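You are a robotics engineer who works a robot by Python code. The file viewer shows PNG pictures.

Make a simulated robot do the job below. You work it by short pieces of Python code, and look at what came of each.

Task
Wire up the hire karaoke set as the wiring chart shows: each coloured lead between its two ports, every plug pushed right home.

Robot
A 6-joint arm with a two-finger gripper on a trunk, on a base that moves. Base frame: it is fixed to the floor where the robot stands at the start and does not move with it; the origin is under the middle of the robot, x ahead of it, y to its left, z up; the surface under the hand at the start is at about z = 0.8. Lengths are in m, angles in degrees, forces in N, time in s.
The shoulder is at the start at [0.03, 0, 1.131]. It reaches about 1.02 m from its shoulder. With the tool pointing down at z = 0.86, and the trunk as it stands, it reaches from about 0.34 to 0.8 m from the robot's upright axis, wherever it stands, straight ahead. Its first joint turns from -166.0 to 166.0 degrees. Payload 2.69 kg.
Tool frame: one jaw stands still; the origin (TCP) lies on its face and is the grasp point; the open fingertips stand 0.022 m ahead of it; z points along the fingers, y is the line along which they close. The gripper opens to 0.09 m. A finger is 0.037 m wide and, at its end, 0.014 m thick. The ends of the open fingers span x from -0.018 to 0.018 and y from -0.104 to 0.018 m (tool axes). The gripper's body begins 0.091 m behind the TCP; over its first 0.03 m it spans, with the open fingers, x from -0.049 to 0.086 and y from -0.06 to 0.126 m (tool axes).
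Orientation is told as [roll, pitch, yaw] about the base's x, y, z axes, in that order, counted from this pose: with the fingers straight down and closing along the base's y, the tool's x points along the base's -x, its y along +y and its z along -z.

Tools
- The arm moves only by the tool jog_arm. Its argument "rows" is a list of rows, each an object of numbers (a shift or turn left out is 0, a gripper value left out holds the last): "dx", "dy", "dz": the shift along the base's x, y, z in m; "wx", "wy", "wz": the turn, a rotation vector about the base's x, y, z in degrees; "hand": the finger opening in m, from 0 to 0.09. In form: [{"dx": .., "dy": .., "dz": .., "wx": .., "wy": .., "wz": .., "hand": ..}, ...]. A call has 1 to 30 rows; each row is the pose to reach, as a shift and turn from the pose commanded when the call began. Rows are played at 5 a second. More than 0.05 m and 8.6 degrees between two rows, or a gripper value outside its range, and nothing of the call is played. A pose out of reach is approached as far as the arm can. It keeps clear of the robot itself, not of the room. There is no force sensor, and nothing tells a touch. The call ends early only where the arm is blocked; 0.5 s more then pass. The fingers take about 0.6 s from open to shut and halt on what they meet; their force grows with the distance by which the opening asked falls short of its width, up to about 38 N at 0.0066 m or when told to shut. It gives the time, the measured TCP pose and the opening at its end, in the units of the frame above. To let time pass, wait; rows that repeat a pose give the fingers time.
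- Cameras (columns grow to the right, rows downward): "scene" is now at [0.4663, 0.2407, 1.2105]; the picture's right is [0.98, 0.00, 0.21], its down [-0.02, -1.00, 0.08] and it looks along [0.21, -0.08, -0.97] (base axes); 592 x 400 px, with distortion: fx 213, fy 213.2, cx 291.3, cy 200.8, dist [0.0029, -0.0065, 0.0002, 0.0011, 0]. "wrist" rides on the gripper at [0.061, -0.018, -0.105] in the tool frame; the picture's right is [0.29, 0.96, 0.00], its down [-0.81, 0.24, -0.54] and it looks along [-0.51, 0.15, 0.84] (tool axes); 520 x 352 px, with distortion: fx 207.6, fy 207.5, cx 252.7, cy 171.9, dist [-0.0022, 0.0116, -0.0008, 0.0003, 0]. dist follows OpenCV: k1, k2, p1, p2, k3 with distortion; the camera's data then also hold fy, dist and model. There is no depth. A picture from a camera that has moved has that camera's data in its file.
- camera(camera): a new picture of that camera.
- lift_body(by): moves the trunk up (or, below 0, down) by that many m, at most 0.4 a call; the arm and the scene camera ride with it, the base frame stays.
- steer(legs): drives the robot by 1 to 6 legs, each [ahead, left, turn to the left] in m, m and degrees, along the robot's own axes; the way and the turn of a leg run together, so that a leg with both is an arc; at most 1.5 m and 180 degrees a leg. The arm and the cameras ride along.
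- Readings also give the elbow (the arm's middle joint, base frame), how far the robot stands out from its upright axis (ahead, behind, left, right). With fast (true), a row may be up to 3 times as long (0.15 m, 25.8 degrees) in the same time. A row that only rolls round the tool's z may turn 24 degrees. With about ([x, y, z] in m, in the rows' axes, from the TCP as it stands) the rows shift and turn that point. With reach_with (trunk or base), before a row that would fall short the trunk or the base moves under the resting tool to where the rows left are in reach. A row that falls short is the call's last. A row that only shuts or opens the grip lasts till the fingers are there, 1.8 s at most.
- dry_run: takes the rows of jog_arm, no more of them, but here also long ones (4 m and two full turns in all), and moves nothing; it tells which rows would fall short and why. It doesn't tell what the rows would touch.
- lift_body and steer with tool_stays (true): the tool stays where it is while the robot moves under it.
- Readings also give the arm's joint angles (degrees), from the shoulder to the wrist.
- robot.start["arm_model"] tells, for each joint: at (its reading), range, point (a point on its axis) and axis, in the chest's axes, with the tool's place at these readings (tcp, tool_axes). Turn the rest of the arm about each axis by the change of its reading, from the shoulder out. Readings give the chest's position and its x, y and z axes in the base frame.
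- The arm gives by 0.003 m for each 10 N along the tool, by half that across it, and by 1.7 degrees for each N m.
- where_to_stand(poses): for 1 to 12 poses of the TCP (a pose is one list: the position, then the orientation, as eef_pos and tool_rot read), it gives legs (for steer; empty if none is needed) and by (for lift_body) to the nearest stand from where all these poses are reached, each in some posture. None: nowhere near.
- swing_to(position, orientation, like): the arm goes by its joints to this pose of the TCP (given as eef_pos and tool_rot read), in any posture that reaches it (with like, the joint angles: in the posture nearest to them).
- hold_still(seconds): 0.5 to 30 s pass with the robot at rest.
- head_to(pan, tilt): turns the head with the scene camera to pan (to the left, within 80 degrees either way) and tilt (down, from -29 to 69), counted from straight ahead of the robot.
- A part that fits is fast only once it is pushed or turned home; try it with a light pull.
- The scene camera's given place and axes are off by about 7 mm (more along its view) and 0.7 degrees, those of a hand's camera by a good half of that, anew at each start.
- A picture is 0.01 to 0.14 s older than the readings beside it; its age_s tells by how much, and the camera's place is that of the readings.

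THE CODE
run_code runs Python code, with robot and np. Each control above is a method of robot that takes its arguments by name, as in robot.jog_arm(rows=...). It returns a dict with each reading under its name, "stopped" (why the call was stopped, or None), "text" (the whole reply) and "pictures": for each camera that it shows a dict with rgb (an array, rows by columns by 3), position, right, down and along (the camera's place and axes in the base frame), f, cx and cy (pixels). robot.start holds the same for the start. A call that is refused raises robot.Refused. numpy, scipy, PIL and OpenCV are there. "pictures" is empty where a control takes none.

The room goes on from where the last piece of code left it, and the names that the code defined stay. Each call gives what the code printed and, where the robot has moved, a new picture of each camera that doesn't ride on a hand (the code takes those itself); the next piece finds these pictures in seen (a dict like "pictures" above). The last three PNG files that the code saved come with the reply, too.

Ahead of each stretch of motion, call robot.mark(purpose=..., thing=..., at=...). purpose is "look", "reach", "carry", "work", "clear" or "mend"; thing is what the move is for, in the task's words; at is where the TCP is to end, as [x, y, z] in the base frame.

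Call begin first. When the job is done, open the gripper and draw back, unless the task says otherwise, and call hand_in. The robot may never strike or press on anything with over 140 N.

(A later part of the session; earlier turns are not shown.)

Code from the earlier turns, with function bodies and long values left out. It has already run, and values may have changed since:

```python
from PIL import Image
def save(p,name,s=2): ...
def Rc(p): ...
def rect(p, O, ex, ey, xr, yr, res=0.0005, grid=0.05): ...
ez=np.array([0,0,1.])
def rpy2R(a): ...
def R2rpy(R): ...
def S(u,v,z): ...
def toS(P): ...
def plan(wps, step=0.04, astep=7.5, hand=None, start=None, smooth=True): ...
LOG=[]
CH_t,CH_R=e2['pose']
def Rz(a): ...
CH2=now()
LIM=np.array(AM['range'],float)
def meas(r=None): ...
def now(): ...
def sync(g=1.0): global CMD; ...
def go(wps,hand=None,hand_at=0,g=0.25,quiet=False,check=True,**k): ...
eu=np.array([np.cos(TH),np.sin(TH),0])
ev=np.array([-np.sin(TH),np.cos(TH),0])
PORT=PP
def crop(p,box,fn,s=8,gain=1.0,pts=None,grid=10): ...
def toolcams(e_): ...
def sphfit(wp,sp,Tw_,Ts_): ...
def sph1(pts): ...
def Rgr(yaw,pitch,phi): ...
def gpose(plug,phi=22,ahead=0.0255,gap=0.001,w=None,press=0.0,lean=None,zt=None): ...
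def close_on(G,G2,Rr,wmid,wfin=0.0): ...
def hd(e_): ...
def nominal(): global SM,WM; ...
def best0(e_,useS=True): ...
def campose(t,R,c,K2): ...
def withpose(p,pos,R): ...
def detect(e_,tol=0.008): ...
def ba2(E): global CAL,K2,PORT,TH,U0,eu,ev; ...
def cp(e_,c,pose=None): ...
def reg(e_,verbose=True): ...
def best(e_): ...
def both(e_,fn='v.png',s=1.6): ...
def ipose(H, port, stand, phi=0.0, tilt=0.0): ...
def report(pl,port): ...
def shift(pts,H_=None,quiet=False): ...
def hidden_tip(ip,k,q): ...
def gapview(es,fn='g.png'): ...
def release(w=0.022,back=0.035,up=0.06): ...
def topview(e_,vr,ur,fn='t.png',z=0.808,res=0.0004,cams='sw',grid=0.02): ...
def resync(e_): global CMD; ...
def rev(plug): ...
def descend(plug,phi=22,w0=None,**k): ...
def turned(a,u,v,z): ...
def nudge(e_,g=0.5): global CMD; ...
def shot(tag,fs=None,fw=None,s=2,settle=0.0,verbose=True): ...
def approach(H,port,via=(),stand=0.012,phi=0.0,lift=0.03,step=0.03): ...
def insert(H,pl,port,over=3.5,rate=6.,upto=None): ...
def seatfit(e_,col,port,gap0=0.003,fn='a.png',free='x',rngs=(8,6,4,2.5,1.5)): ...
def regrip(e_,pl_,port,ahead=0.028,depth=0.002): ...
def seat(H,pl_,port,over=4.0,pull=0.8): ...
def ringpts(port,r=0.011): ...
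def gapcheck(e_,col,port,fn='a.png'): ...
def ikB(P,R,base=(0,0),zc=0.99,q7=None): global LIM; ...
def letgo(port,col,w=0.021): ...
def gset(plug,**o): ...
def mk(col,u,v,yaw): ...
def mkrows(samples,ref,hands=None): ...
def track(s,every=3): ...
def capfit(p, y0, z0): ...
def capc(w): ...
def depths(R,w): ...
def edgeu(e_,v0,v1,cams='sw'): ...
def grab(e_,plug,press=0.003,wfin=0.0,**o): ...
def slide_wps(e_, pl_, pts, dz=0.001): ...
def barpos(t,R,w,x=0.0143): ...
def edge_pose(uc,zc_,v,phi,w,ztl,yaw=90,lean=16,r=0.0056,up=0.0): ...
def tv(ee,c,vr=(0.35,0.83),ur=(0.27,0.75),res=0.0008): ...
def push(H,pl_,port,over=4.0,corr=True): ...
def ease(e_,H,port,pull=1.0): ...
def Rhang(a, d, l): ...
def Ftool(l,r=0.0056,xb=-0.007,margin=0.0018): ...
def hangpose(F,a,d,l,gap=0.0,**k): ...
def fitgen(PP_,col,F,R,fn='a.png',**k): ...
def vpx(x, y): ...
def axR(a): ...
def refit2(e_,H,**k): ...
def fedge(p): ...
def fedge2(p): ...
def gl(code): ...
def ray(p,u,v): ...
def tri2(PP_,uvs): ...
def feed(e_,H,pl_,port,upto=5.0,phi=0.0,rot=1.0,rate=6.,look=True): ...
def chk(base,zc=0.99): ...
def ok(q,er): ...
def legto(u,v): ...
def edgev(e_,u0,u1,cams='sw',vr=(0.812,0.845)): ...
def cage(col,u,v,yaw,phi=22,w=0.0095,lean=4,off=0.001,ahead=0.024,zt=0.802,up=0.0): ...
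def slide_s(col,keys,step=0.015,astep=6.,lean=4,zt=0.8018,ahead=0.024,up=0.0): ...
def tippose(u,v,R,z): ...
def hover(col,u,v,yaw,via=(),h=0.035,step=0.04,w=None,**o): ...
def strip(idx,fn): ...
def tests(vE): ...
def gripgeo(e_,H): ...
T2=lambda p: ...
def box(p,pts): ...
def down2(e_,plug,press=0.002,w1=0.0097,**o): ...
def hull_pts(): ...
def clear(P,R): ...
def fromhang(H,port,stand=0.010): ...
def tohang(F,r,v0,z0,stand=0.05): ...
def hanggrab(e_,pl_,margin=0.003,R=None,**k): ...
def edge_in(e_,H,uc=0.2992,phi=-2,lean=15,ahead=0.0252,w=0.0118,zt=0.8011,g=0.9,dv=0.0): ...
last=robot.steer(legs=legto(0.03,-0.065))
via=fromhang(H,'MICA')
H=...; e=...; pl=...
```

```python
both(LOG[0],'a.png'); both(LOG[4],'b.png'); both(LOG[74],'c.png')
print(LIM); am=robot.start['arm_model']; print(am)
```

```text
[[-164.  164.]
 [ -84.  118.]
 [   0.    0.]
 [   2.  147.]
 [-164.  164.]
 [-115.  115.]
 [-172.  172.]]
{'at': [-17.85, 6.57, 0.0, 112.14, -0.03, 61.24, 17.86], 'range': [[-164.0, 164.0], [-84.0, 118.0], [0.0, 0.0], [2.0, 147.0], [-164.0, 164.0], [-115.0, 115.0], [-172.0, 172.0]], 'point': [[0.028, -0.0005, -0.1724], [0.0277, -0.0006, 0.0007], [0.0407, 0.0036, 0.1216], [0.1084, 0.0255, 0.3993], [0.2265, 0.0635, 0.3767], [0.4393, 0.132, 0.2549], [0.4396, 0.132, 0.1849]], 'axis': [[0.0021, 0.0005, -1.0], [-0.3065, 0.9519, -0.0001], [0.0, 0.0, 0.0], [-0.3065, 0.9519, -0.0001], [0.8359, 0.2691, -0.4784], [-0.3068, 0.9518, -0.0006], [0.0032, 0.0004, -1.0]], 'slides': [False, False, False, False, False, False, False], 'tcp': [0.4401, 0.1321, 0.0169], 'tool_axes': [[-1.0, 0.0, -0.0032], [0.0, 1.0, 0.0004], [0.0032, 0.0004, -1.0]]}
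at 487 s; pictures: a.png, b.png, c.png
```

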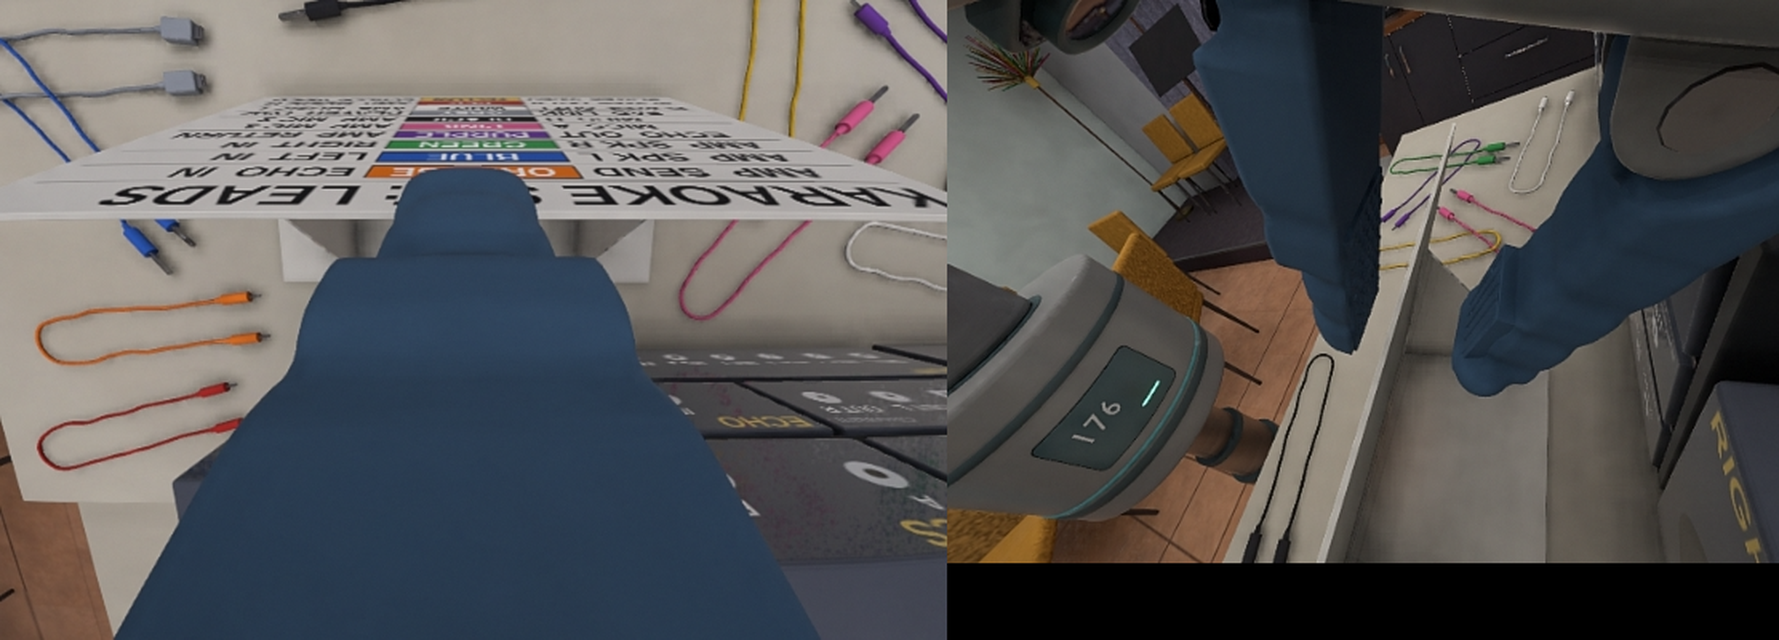

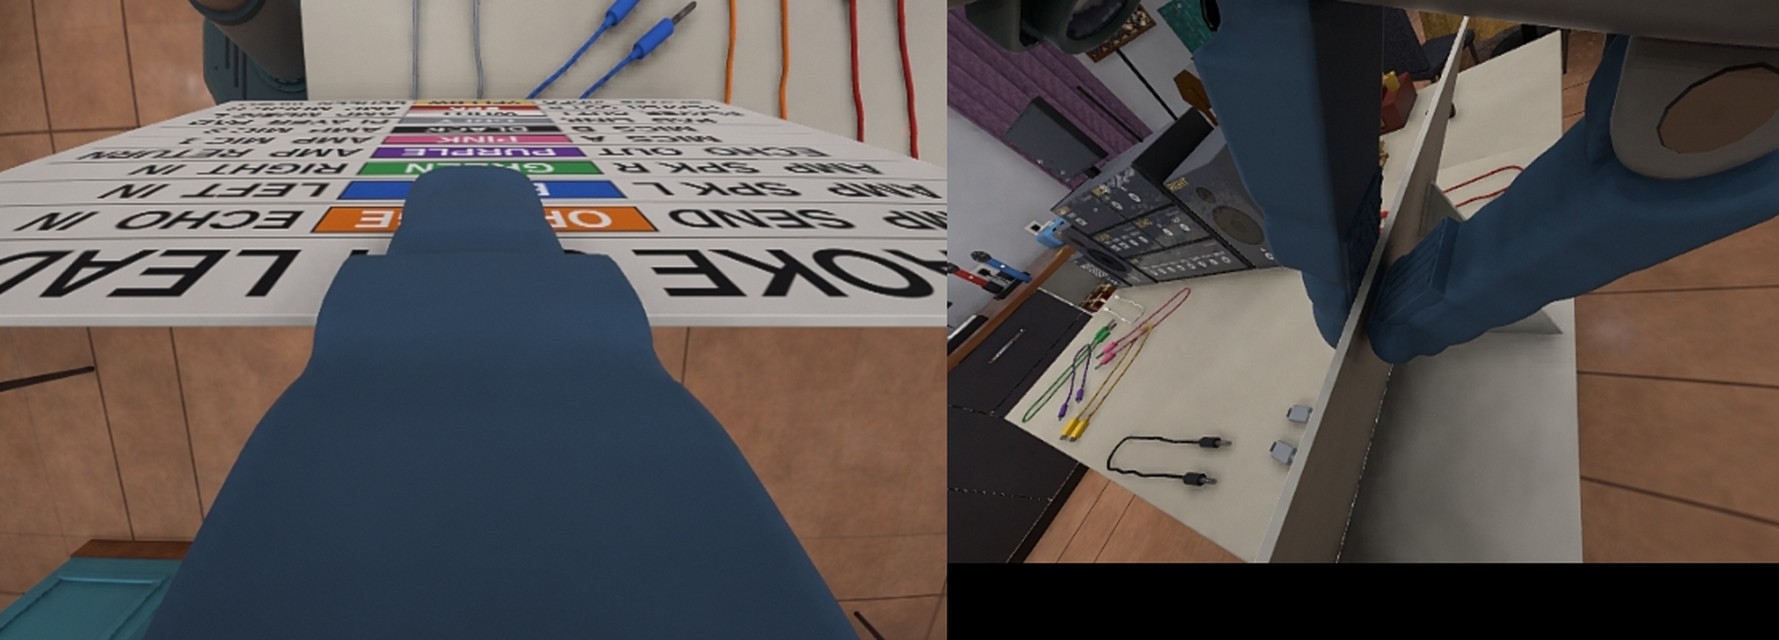

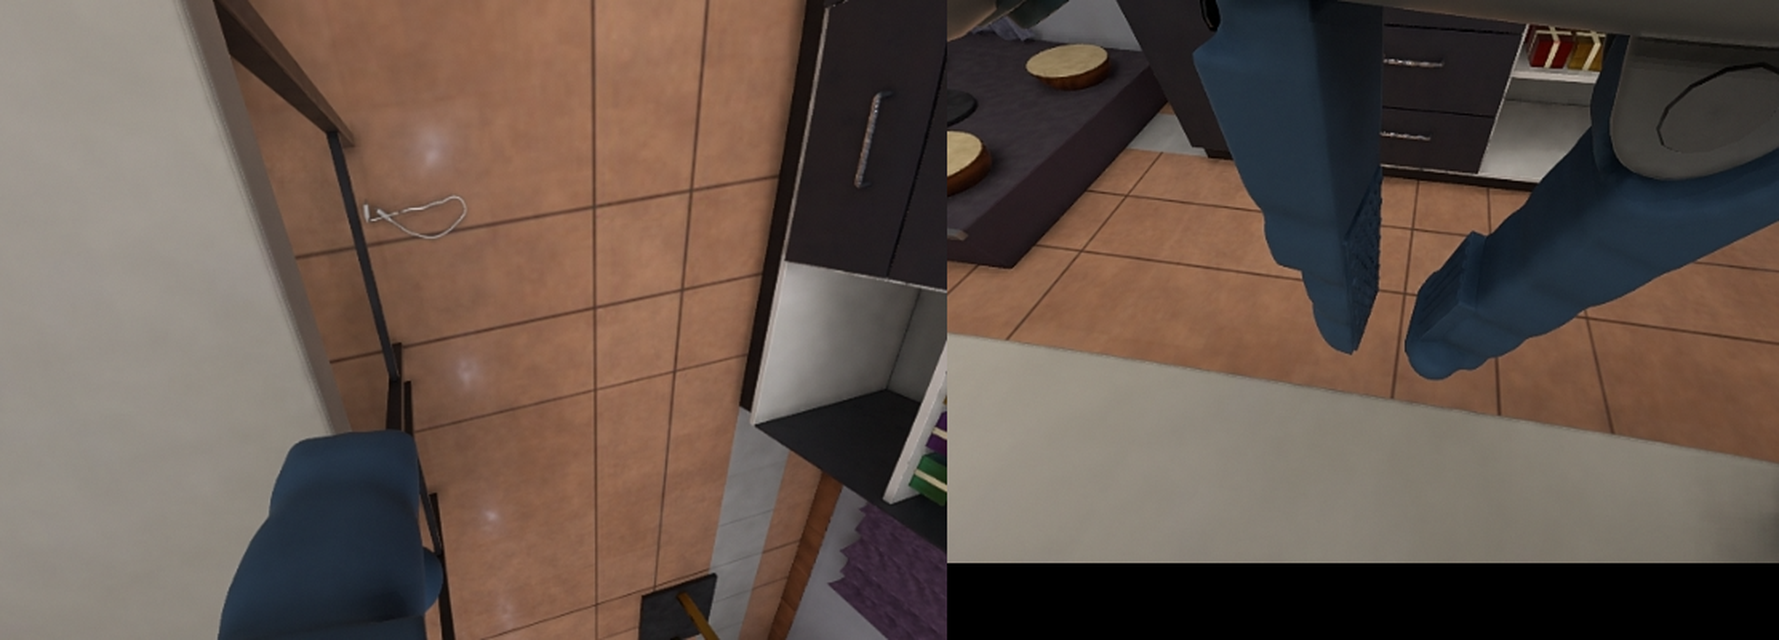

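```python
ims=[]
for i,c in ((74,'s'),(74,'w'),(67,'s')):
    ims.append(rect(cp(LOG[i],c),[0,0,0],ev,eu,(2.4,0.5),(1.6,-0.9),0.003,0.2))
I=Image.new('RGB',(sum(i.width for i in ims),ims[0].height)); x=0
for i in ims: I.paste(i,(x,0)); x+=i.width
I.save('a.png')
ims=[Image.fromarray(LOG[i]['w']['rgb']).rotate(180).crop((160,0,440,352)).resize((560,704),Image.LANCZOS) for i in (1,2,3,4)]
I=Image.new('RGB',(2240,704))
for k,i in enumerate(ims): I.paste(i,(560*k,0))
I.save('b.png')
for i in range(0,7): print(LOG[i]['tag'],LOG[i]['head'],(toS(LOG[i]['pose'][0])-toS(LOG[i]['cmd'][0])).round(4),LOG[i]['q'],LOG[i]['base'],LOG[i]['chest'][0].round(3))
```

```text
Traceback (most recent call last):
  File "code230", line 12, in <module>
    for i in range(0,7): print(LOG[i]['tag'],LOG[i]['head'],(toS(LOG[i]['pose'][0])-toS(LOG[i]['cmd'][0])).round(4),LOG[i]['q'],LOG[i]['base'],LOG[i]['chest'][0].round(3))
                                                                                        ~~~~~~^^^^^^^
KeyError: 'cmd'
at 487 s; pictures: a.png
```

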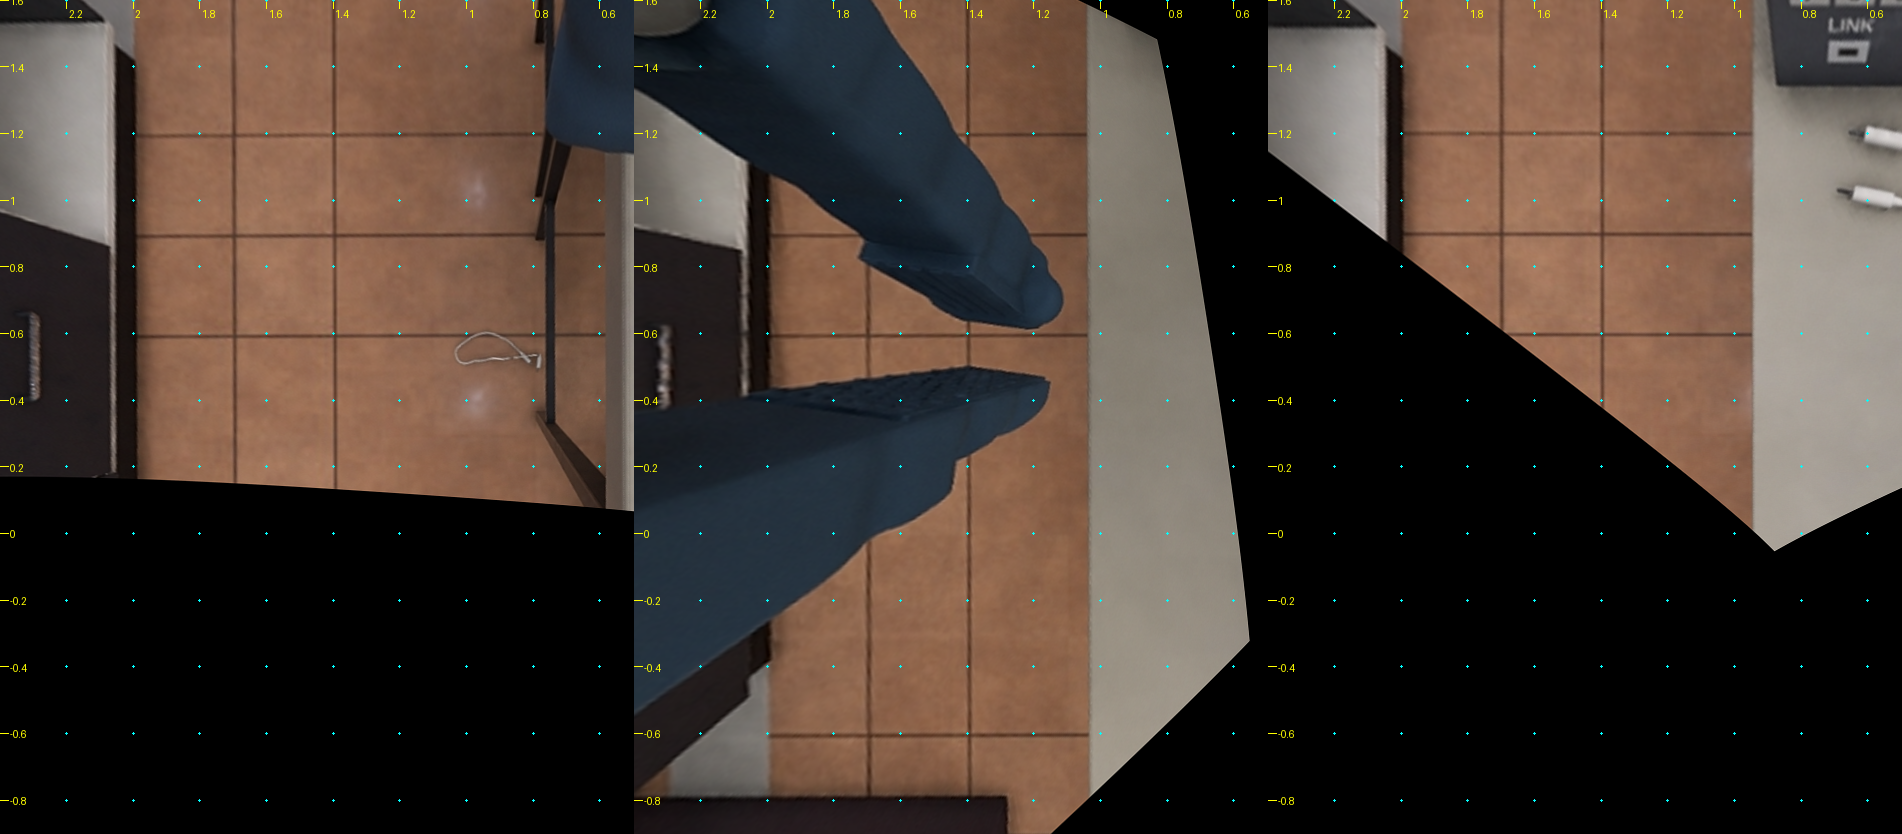

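View /tmp/b.png

```text
The path /tmp/b.png does not exist. Please provide a valid path.
```

```python
import os; print(os.getcwd())
I.save('c.png')
for i in range(0,7): print(LOG[i]['tag'],{k:(np.round(v,3) if k in('head','q','base') else '') for k,v in LOG[i].items() if k in('head','q','base')})
print(K2.round(4)); print(toS(CH_t),toS(CH2[0]))
```

```text
/workdir/runs/start0
chart pre {'head': array([ 0. , 39.9]), 'q': array([ -9.8,  59.8,   0. ,  54.6,   1.7,  95.2, -86.7]), 'base': array([-0.001,  0.002,  0.1  ])}
chart on {'head': array([ 0. , 39.9]), 'q': array([ -9.9,  59.5,   0. ,  65.6,   1.7,  84.6, -86.9]), 'base': array([-0.001,  0.002,  0.1  ])}
chart closed {'head': array([ 0. , 39.9]), 'q': array([-10. ,  59.3,   0. ,  66.1,   1.7,  84.2, -86.8]), 'base': array([-0.001,  0.002,  0.1  ])}
chart lift {'head': array([ 0. , 39.9]), 'q': array([ -9.9,  58.6,   0. ,  66.1,   1.7,  84.9, -86.9]), 'base': array([-0.001,  0.002,  0.1  ])}
chart over {'head': array([ 0. , 39.9]), 'q': array([ 50.1,  70.6,   0. ,  38.7,  15.8,  96. , -58.1]), 'base': array([-0.001,  0.002,  0.1  ])}
chart down {'head': array([ 0. , 39.9]), 'q': array([ 49.7,  69.7,   0. ,  42.9,  15.8,  92.7, -58.7]), 'base': array([-0.001,  0.002,  0.1  ])}
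chart left {'head': array([ 0. , 39.9]), 'q': array([ 50.5,  68.7,   0. ,  36.5,  16.1,  99.9, -57.5]), 'base': array([-0.001,  0.002,  0.1  ])}
[ 0.0005 -0.0008  0.0003 -0.0067 -0.0072 -0.0054 -0.0002 -0.0034  0.003  -0.0056 -0.0009  0.0029 -0.0012  0.0005  0.0025  0.0003 -0.001   0.0001  0.0002
  0.0023  0.0042 -0.0052 -0.0015  0.0034]
[0.6128 0.0376 1.0509] [ 0.4507 -0.5182  1.058 ]
at 487 s; pictures: none, as the robot has not moved
```

View /workdir/runs/start0/b.png

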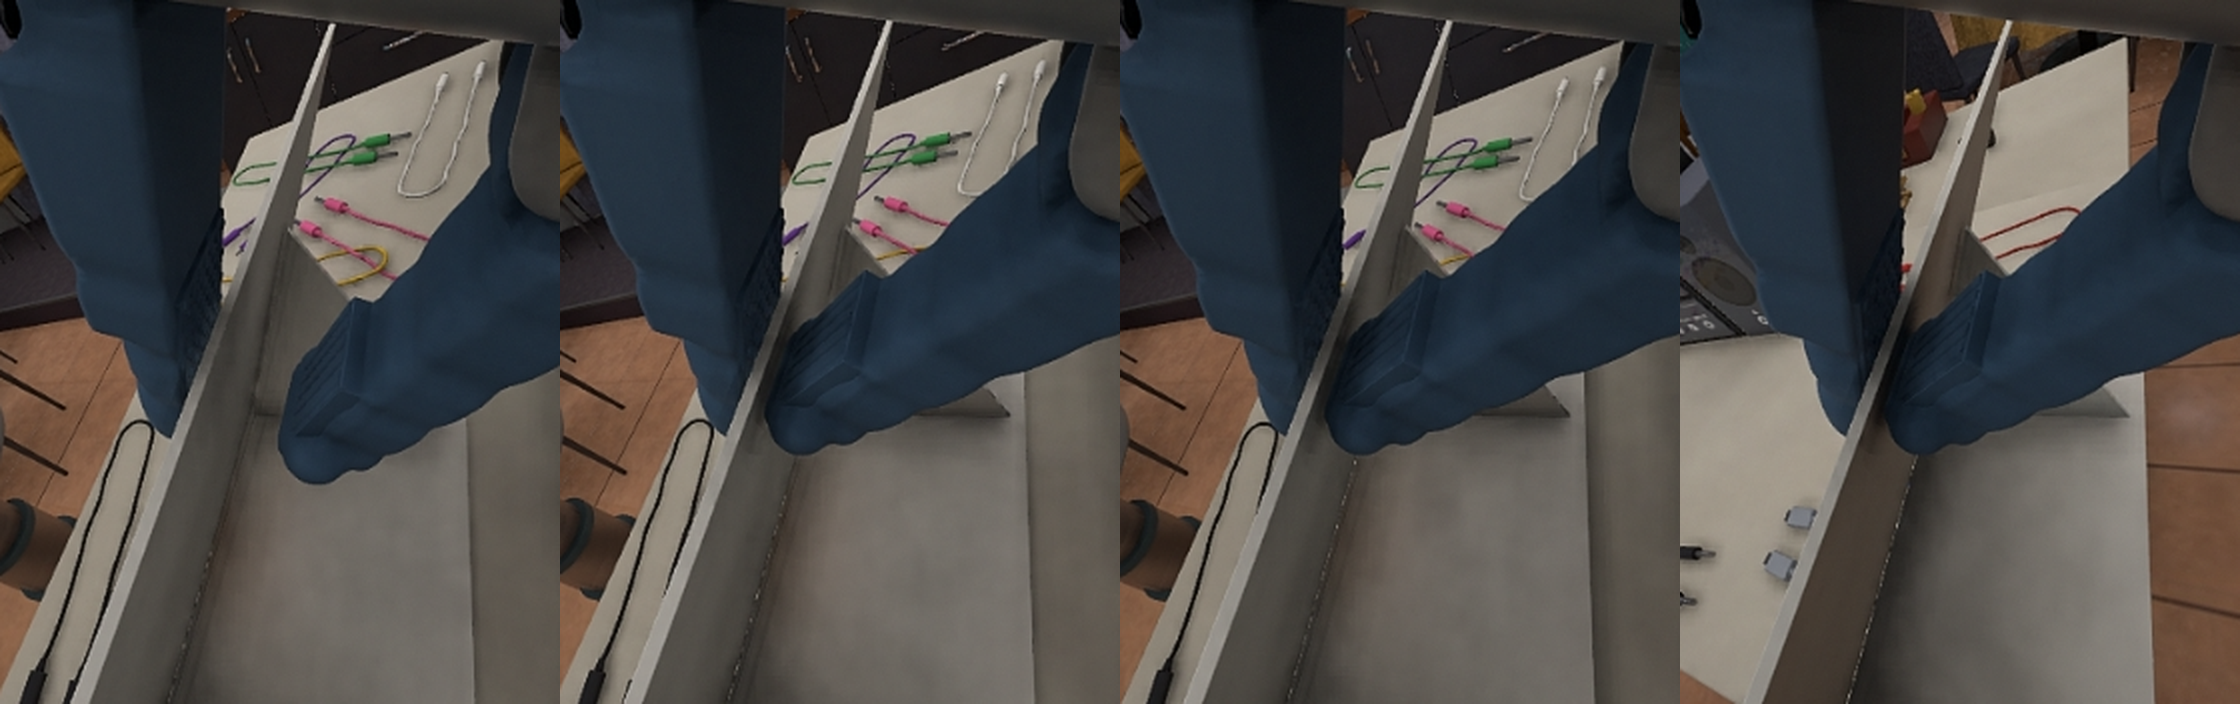

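```python
Pc0,Rc0=CH2; print(toS(Pc0),[toS(Rc0[:,i]).round(3) for i in range(3)])
Rcr=Rc0@Rz(180); Pcr=Pc0-Rc0[:,1]*0.0038
x,y,h=last['robot x, y, heading']; b=toS([x,y,0])[:2]
for zc in (1.25,1.3):
    for d in (0,0.06):
        print(zc,d,*ikB(Pcr-Rcr[:,2]*d,Rcr,b,zc))
    print('lifted',*ikB(Pcr+ez*0.08,Rcr,b,zc))
def headpose(p):
    t,R=meas(); return (R.T@(p['position']-t)).round(4),(R.T@Rc(p)).round(3)
print(headpose(e['s']))
t,R=LOG[2]['pose']; print((R.T@(LOG[2]['s']['position']-t)).round(4),(R.T@Rc(LOG[2]['s'])).round(3))
```

```text
[ 0.4507 -0.5182  1.058 ] [array([-1.   ,  0.009,  0.009]), array([0.012, 0.869, 0.495]), array([-0.003,  0.496, -0.869])]
1.25 0 [ 49.  56.   0.  68.  16.  81. 119.] 0.0
1.25 0.06 [ 50.  57.   0.  59.  15.  90. 120.] 0.0
lifted [ 49.  51.   0.  67.  16.  88. 121.] 0.0
1.3 0 [ 49.  61.   0.  68.  16.  77. 118.] 0.0
1.3 0.06 [ 50.  60.   0.  60.  16.  86. 119.] 0.0
lifted [ 49.  54.   0.  68.  16.  84. 120.] 0.0
(array([-0.0177,  0.0798, -0.0639]), array([[-0.985,  0.06 , -0.164],
       [-0.   , -0.94 , -0.342],
       [-0.174, -0.336,  0.925]]))
[ 0.      0.0461 -0.0712] [[-1.    -0.001 -0.   ]
 [ 0.001 -0.767 -0.642]
 [ 0.    -0.642  0.767]]
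at 487 s; pictures: none, as the robot has not moved
```

```python
import inspect, types
print('CH',toS(CH_t),R2rpy(CH_R)); print('CH2',CH2, toS(CH2[0]),R2rpy(CH2[1])); print('cr',toS(Pcr),R2rpy(Rcr)); print(last['text'])
```

```text
CH [0.6128 0.0376 1.0509] [29.9  0.2 96.2]
CH2 (array([ 0.5074, -0.4628,  1.058 ]), array([[-0.9943, -0.088 , -0.0602],
       [-0.1063,  0.8642,  0.4918],
       [ 0.0087,  0.4954, -0.8686]])) [ 0.4507 -0.5182  1.058 ] [29.7  0.5  6.1]
cr [ 0.4506 -0.5215  1.0561] [ -29.7   -0.5 -173.9]
clock: 486.9
eef_pos: [0.6823, 0.3221, 1.0478]
tool_rot: [-0.2, -40.3, 6.2]
width: 0.0132
joint angles: [-39.1, 27.7, 0.0, 83.8, -34.5, 37.9, 54.2]
elbow: [0.2399, 0.079, 1.3338]
joints allow a turn about the tool's z of: [120.0, -220.0]
trunk travel left (down, up): [-0.06, 0.48]
robot x, y, heading: [0.0374, -0.0633, -0.5]
stands out: [0.668, 0.27, 0.497, 0.27]
chest position: [0.0385, -0.0581, 0.991]
chest axes: [[0.9999, -0.0101, -0.0021], [0.0101, 0.9999, -0.0013], [0.0021, 0.0013, 1.0]]
head pan, tilt: [-10.0, 20.0]
at 487 s; pictures: none, as the robot has not moved
```

```python
print(len(LOG))
for i,e in enumerate(LOG):
    if any(k in e['tag'] for k in ('floor','white','chart','look')): print(i,e['tag'],toS(e['pose'][0]).round(3),e['head'])
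import os,glob
fs=sorted(glob.glob('/workdir/runs/start0/*.png'),key=os.path.getmtime); print(len(fs),[os.path.basename(f) for f in fs[-40:]])
print(os.getcwd())
```

```text
150
0 chart pre [0.644 0.037 1.114] [0.0, 39.9]
1 chart on [0.613 0.036 1.051] [0.0, 39.9]
2 chart closed [0.613 0.038 1.051] [0.0, 39.9]
3 chart lift [0.612 0.037 1.058] [0.0, 39.9]
4 chart over [ 0.451 -0.527  1.072] [0.0, 39.9]
5 chart down [ 0.451 -0.518  1.058] [0.0, 39.9]
6 chart left [ 0.448 -0.53   1.113] [0.0, 39.9]
44 purple look [0.313 0.623 0.825] [-10.0, 20.0]
57 purple2 look [0.402 0.21  0.928] [-10.0, 20.0]
67 white look [0.572 0.733 1.03 ] [-10.0, 20.0]
68 white hover [0.644 0.727 0.853] [-10.0, 20.0]
69 white slid [0.546 0.82  0.828] [-10.0, 20.0]
70 white pushed out [0.564 0.813 0.826] [-10.0, 20.0]
71 white held 0 [0.564 0.813 0.826] [-10.0, 20.0]
72 white held 1 [0.564 0.813 0.826] [-10.0, 20.0]
73 white held 2 [0.564 0.813 0.826] [-10.0, 20.0]
74 white jut [0.566 0.851 0.864] [-10.0, 20.0]
95 orange look [ 0.538 -0.262  1.089] [-10.0, 20.0]
126 red look [ 0.757 -0.277  0.902] [-10.0, 20.0]
29 ['s0.png', 'w0.png', 's1.png', 's2.png', 's3.png', 's4.png', 's5.png', 'd.png', 'd2.png', 'w1.png', 'w.png', 's.png', 'g2.png', 'a2.png', 'g.png', 't.png', 'g12.png', 'g26.png', 'g29.png', 'g30.png', 'g76.png', 'g88.png', 'g39.png', 'g42.png', 'g50.png', 'v.png', 'a.png', 'b.png', 'c.png']
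/workdir/runs/start0
at 487 s; pictures: none, as the robot has not moved
```

```python
both(LOG[6],'a.png'); both(LOG[0],'b.png')
print([ (i,e['tag']) for i,e in enumerate(LOG) if 74<=i<=80])
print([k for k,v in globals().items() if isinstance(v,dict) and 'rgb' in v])
e=shot('now'); both(e,'c.png')
```

```text
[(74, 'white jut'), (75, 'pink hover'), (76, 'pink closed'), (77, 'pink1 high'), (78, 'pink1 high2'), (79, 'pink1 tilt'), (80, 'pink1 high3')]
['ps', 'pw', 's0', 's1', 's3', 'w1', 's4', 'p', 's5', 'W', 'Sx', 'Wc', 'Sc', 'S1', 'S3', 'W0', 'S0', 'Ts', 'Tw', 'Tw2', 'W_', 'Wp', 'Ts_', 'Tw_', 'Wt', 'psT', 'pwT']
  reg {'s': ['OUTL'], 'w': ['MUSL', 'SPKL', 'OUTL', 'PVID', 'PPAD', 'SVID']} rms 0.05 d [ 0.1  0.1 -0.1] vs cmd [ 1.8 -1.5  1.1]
at 487 s; pictures: a.png, b.png, c.png
```

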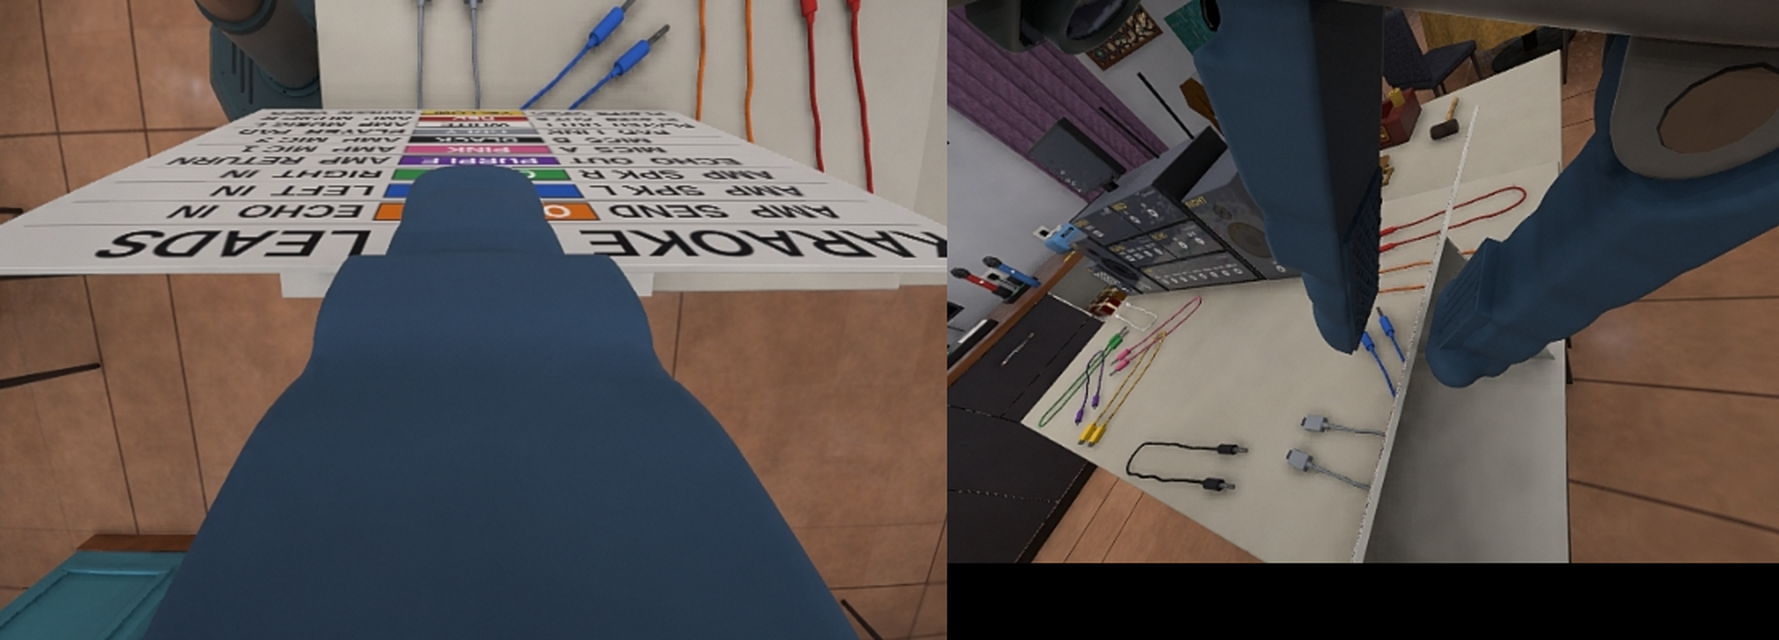

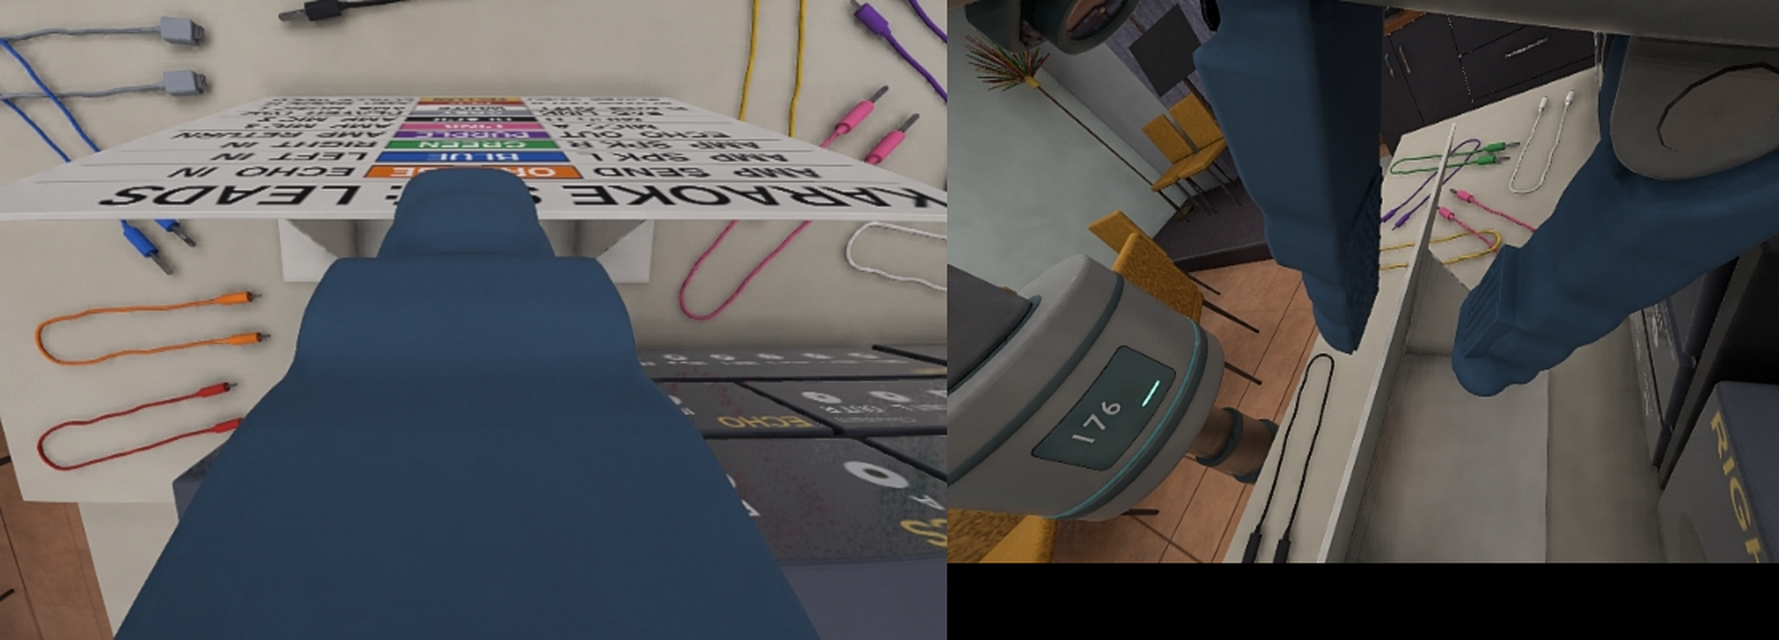

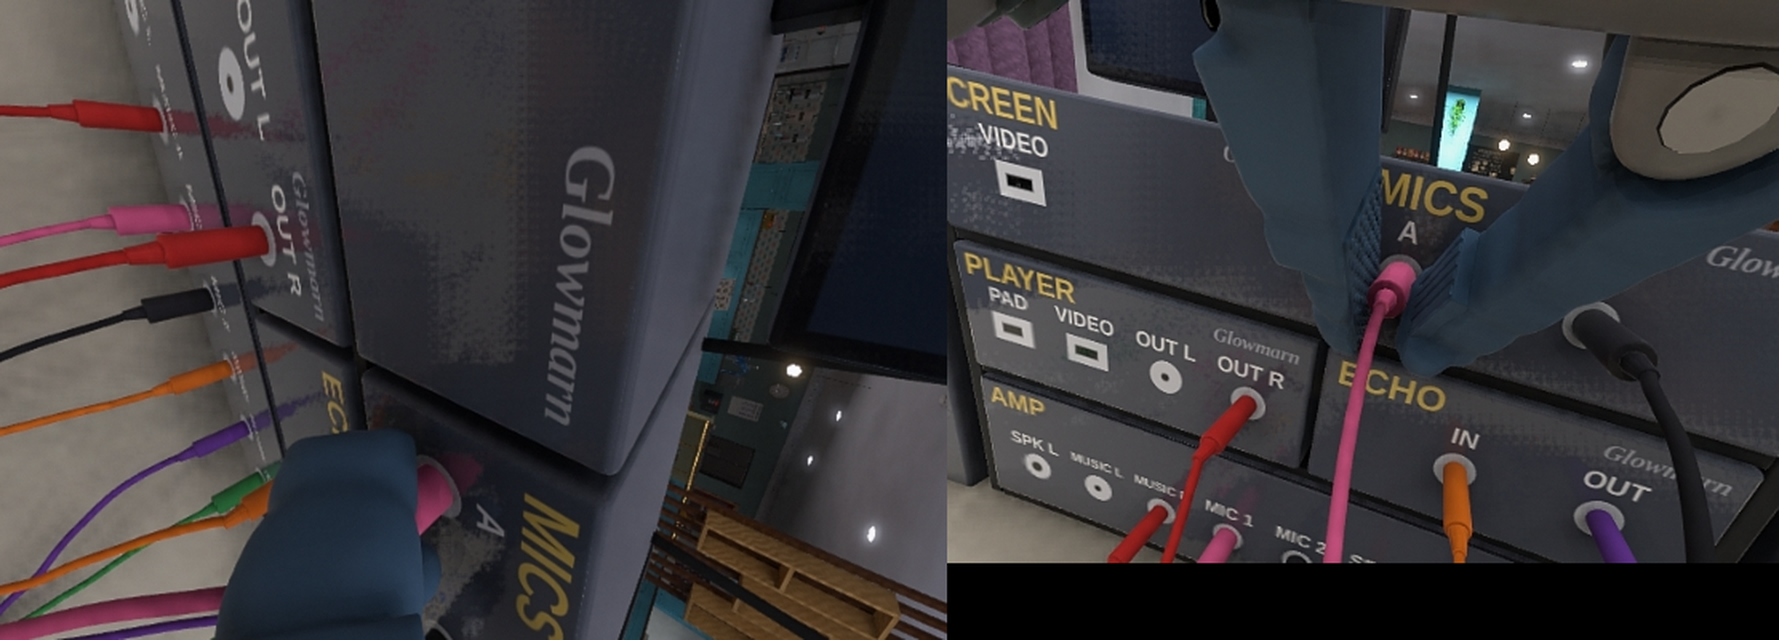

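```python
letgo('MICA','pink',0.021)
t,R=now()
go([(t-R[:,2]*0.03+S(-0.005,0,0.005),R),(S(0.62,0.22,1.15),R)],g=0.5)
e=shot('pink free'); both(e,'a.png')
for zc in (1.15,1.2,1.25,1.3):
    print(zc,ikB(Pcr,Rcr,base=(0.03,-0.067),zc=zc),ikB(Pcr-Rcr[:,2]*0.08,Rcr,base=(0.03,-0.067),zc=zc),ikB(Pcr+ez*0.15,Rcr,base=(0.03,-0.067),zc=zc))
```

```text
t 490.1 uvz [0.6205 0.2194 1.1505] err mm [ 0.5 -0.6  0.5] aerr 0.21 w 0.0211 q [-42.4, 11.8, 0.0, 91.2, -31.0, 47.0, 50.9] zc 0.991
  reg {'s': ['MUSL', 'OUTL'], 'w': ['MUSL', 'SPKL', 'LIN', 'OUTL', 'PVID', 'SVID']} rms 0.10 d [-0.  -0.5  0.7] vs cmd [-0.1 -1.5  1. ]
1.15 (array([ 49.,  49.,   0.,  66.,  16.,  90., 122.]), np.float64(0.0)) (array([ 51.,  53.,   0.,  48.,  16., 104., 124.]), np.float64(0.0)) (array([ 49.,  45.,   0.,  51.,  17., 109., 127.]), np.float64(0.0))
1.2 (array([ 49.,  53.,   0.,  68.,  16.,  85., 120.]), np.float64(0.0)) (array([ 51.,  55.,   0.,  52.,  15.,  98., 122.]), np.float64(0.0)) (array([ 49.,  45.,   0.,  58.,  16., 102., 125.]), np.float64(0.0))
1.25 (array([ 49.,  56.,   0.,  68.,  16.,  81., 119.]), np.float64(0.0)) (array([ 51.,  57.,   0.,  55.,  15.,  93., 121.]), np.float64(0.0)) (array([ 49.,  47.,   0.,  62.,  16.,  96., 123.]), np.float64(0.0))
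1.3 (array([ 49.,  61.,   0.,  68.,  16.,  77., 118.]), np.float64(0.0)) (array([ 51.,  60.,   0.,  57.,  15.,  89., 120.]), np.float64(0.0)) (array([ 49.,  49.,   0.,  66.,  16.,  90., 122.]), np.float64(0.0))
at 490 s; pictures: scene, a.png
```

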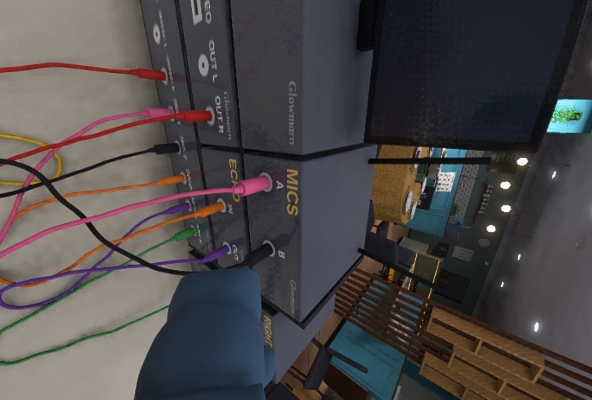

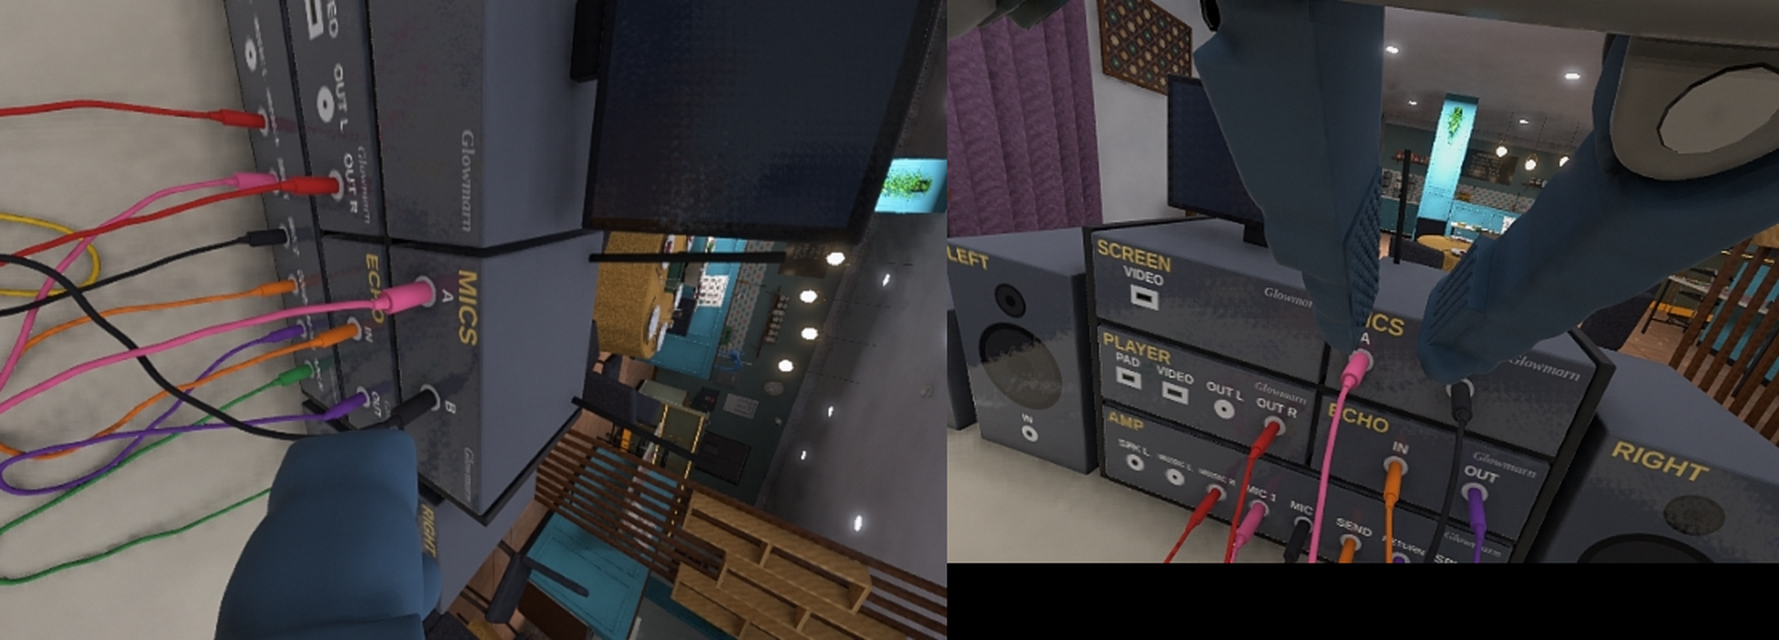

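```python
robot.mark(purpose='reach',thing='wiring chart stand',at=Pcr.tolist())
last=robot.lift_body(by=0.21); sync(1.0)
t,R=now(); print(toS(t))
Ppre=Pcr-Rcr[:,2]*0.075+Rcr[:,1]*0.008
wps=[(S(0.56,-0.1,1.30),rpy2R([-5,-20,-60])),(S(0.47,-0.48,1.24),rpy2R([-22,-3,-155])),(Ppre-Rcr[:,2]*0.04,Rcr),(Ppre,Rcr)]
s=plan(wps,step=0.045,astep=8); print(len(s)); track(s,4)
```

```text
[0.6202 0.2186 1.3608]
27
0 [0.617 0.199 1.357] [-41.  11.   0.  92. -31.  49.  54.] 0.0
4 [0.59  0.057 1.33 ] [-31.   9.   0.  96. -28.  61.  69.] 0.0
8 [ 0.563 -0.084  1.303] [-15.  11.   0.  96. -22.  72.  79.] 0.0
12 [ 0.535 -0.207  1.283] [  3.  15.   0.  92. -13.  79.  87.] 0.0
16 [ 0.506 -0.327  1.264] [21. 23.  0. 83. -5. 87. 97.] 0.0
20 [ 0.478 -0.447  1.245] [ 37.  36.   0.  66.   4.  98. 110.] 0.0
24 [ 0.453 -0.57   1.156] [ 50.  56.   0.  44.  14. 105. 122.] 0.0
26 [ 0.451 -0.566  1.117] [ 50.  57.   0.  50.  15.  99. 122.] 0.0
at 493 s; pictures: scene
```

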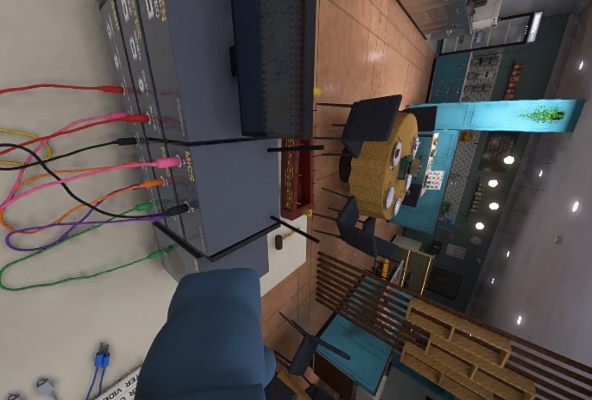

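```python
e=shot('high'); a=crop(e['s'],(240,70,360,310),None,4,1.5).rotate(90,expand=True); a.save('a.png'); save(e['w'],'b.png',2); Image.open('b.png').rotate(180).save('b.png')
```

```text
reg {'s': ['MUSL', 'SPKL'], 'w': []} rms 0.03 d [-0.3 -0.2 -0.2] vs cmd [ 0.3  0.3 -0.8]
at 493 s; pictures: a.png, b.png
```

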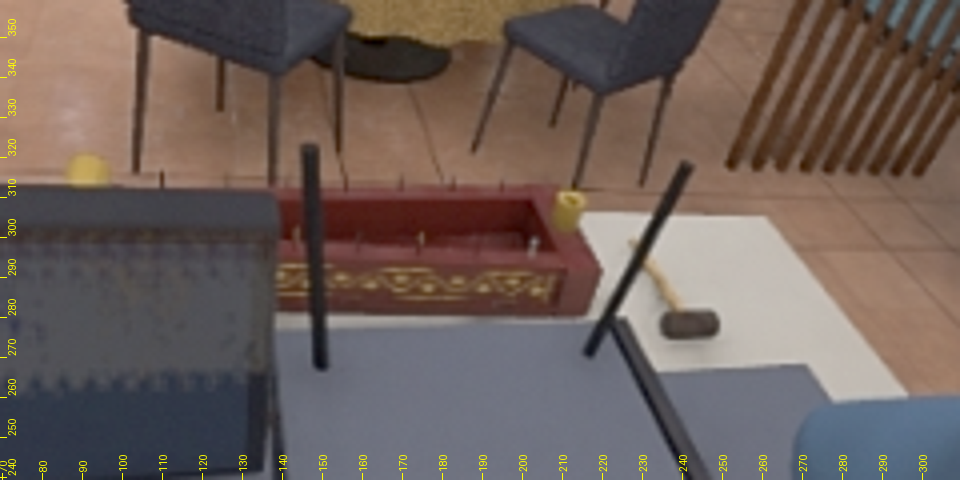

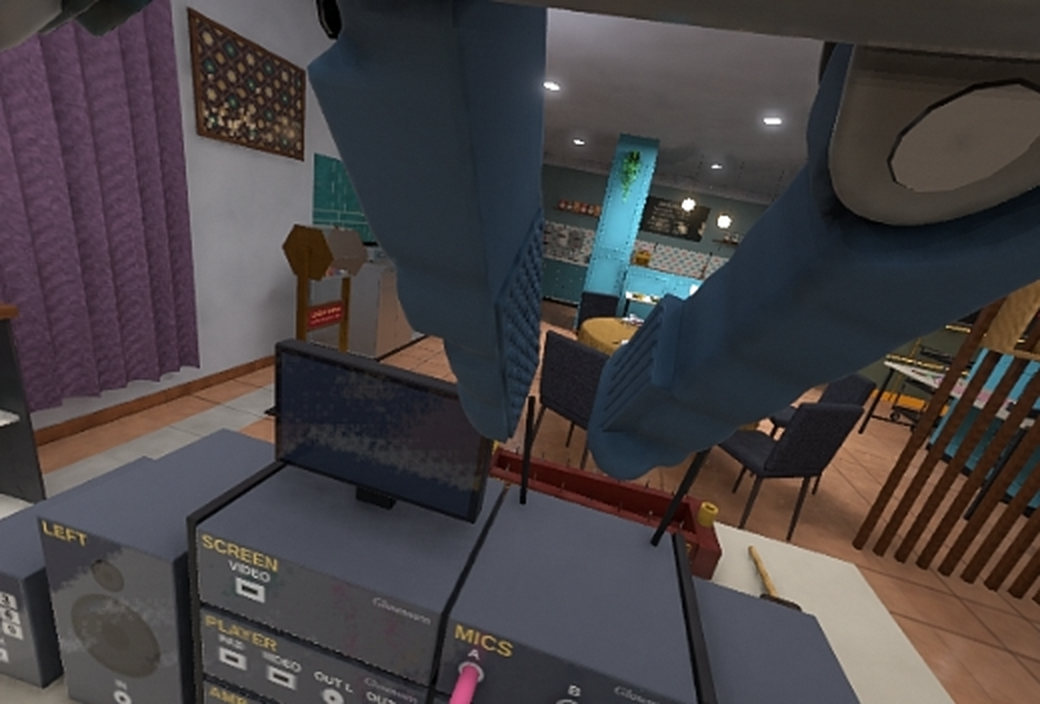

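```python
go(wps,hand=0.03,step=0.045,astep=8,g=0.5)
e=shot('chart2 pre',settle=0.3); both(e,'a.png')
```

```text
t 499.6 uvz [ 0.4512 -0.567   1.1165] err mm [ 0.5 -1.4 -0.8] aerr 0.42 w 0.0303 q [50.4, 55.6, 0.0, 51.3, 15.2, 98.6, 121.6] zc 1.1999
  reg {'s': [], 'w': []} rms 0.00 d [0. 0. 0.] vs cmd [-0.2 -0.9 -0.3]
at 500 s; pictures: scene, a.png
```

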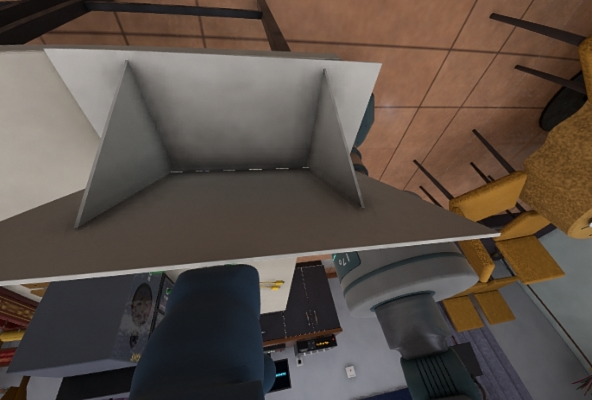

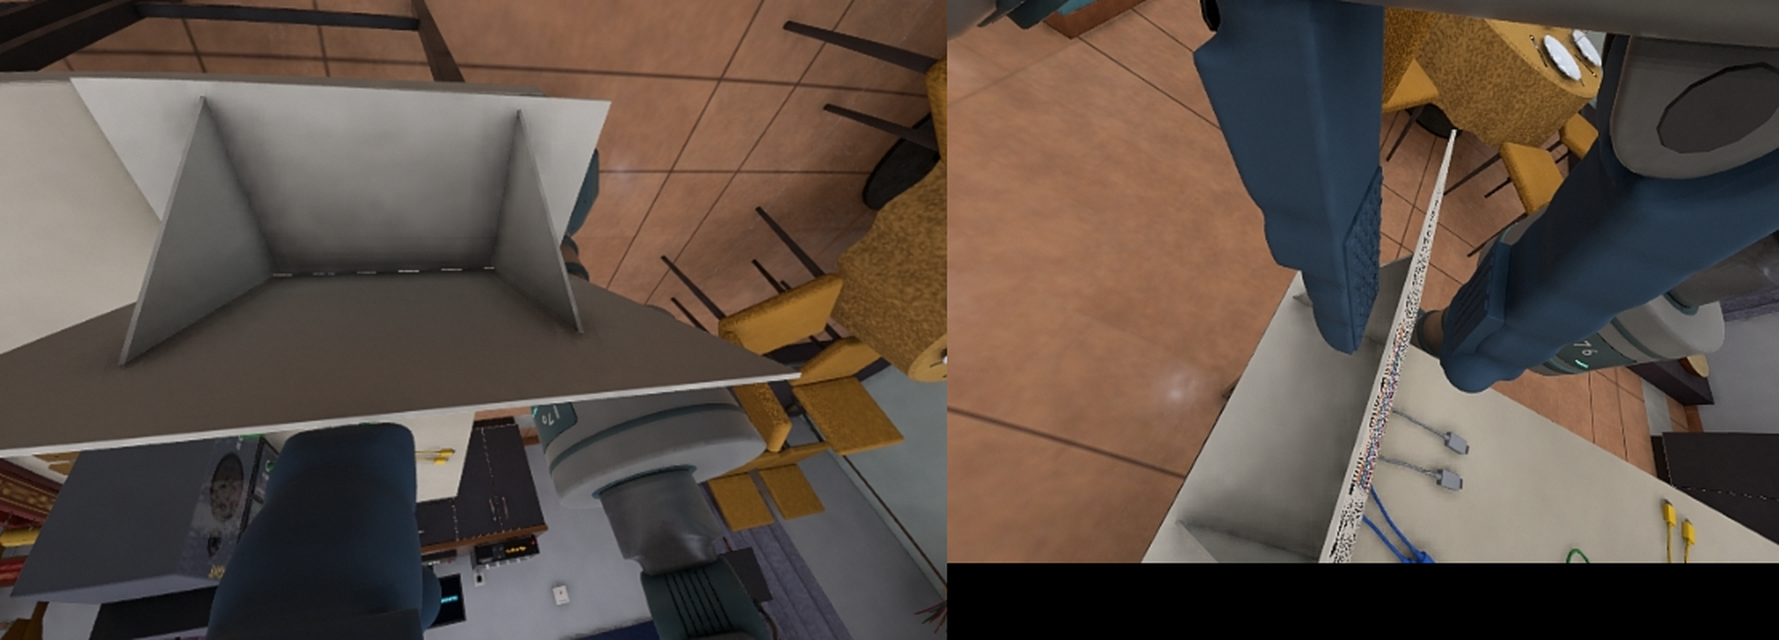

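```python
ecp=e; ps_,pw_=cp(e,'s'),cp(e,'w')
ims=[crop(e['s'],b,None,8,1.2,grid=5) for b in [(25,30,85,75),(110,45,170,90),(300,50,400,95),(455,215,515,260)]]
I=Image.new('RGB',(1300,720)); I.paste(ims[0],(0,0)); I.paste(ims[1],(490,0)); I.paste(ims[2],(0,360)); I.paste(ims[3],(810,360)); I.save('a.png')
ims=[crop(e['w'],b,None,8,1.2,grid=5) for b in [(180,240,240,285),(270,150,330,195),(340,0,400,45)]]
I=Image.new('RGB',(1470,360)); [I.paste(m,(490*i,0)) for i,m in enumerate(ims)]; I.save('b.png')
```

```text
at 500 s; pictures: a.png, b.png
```

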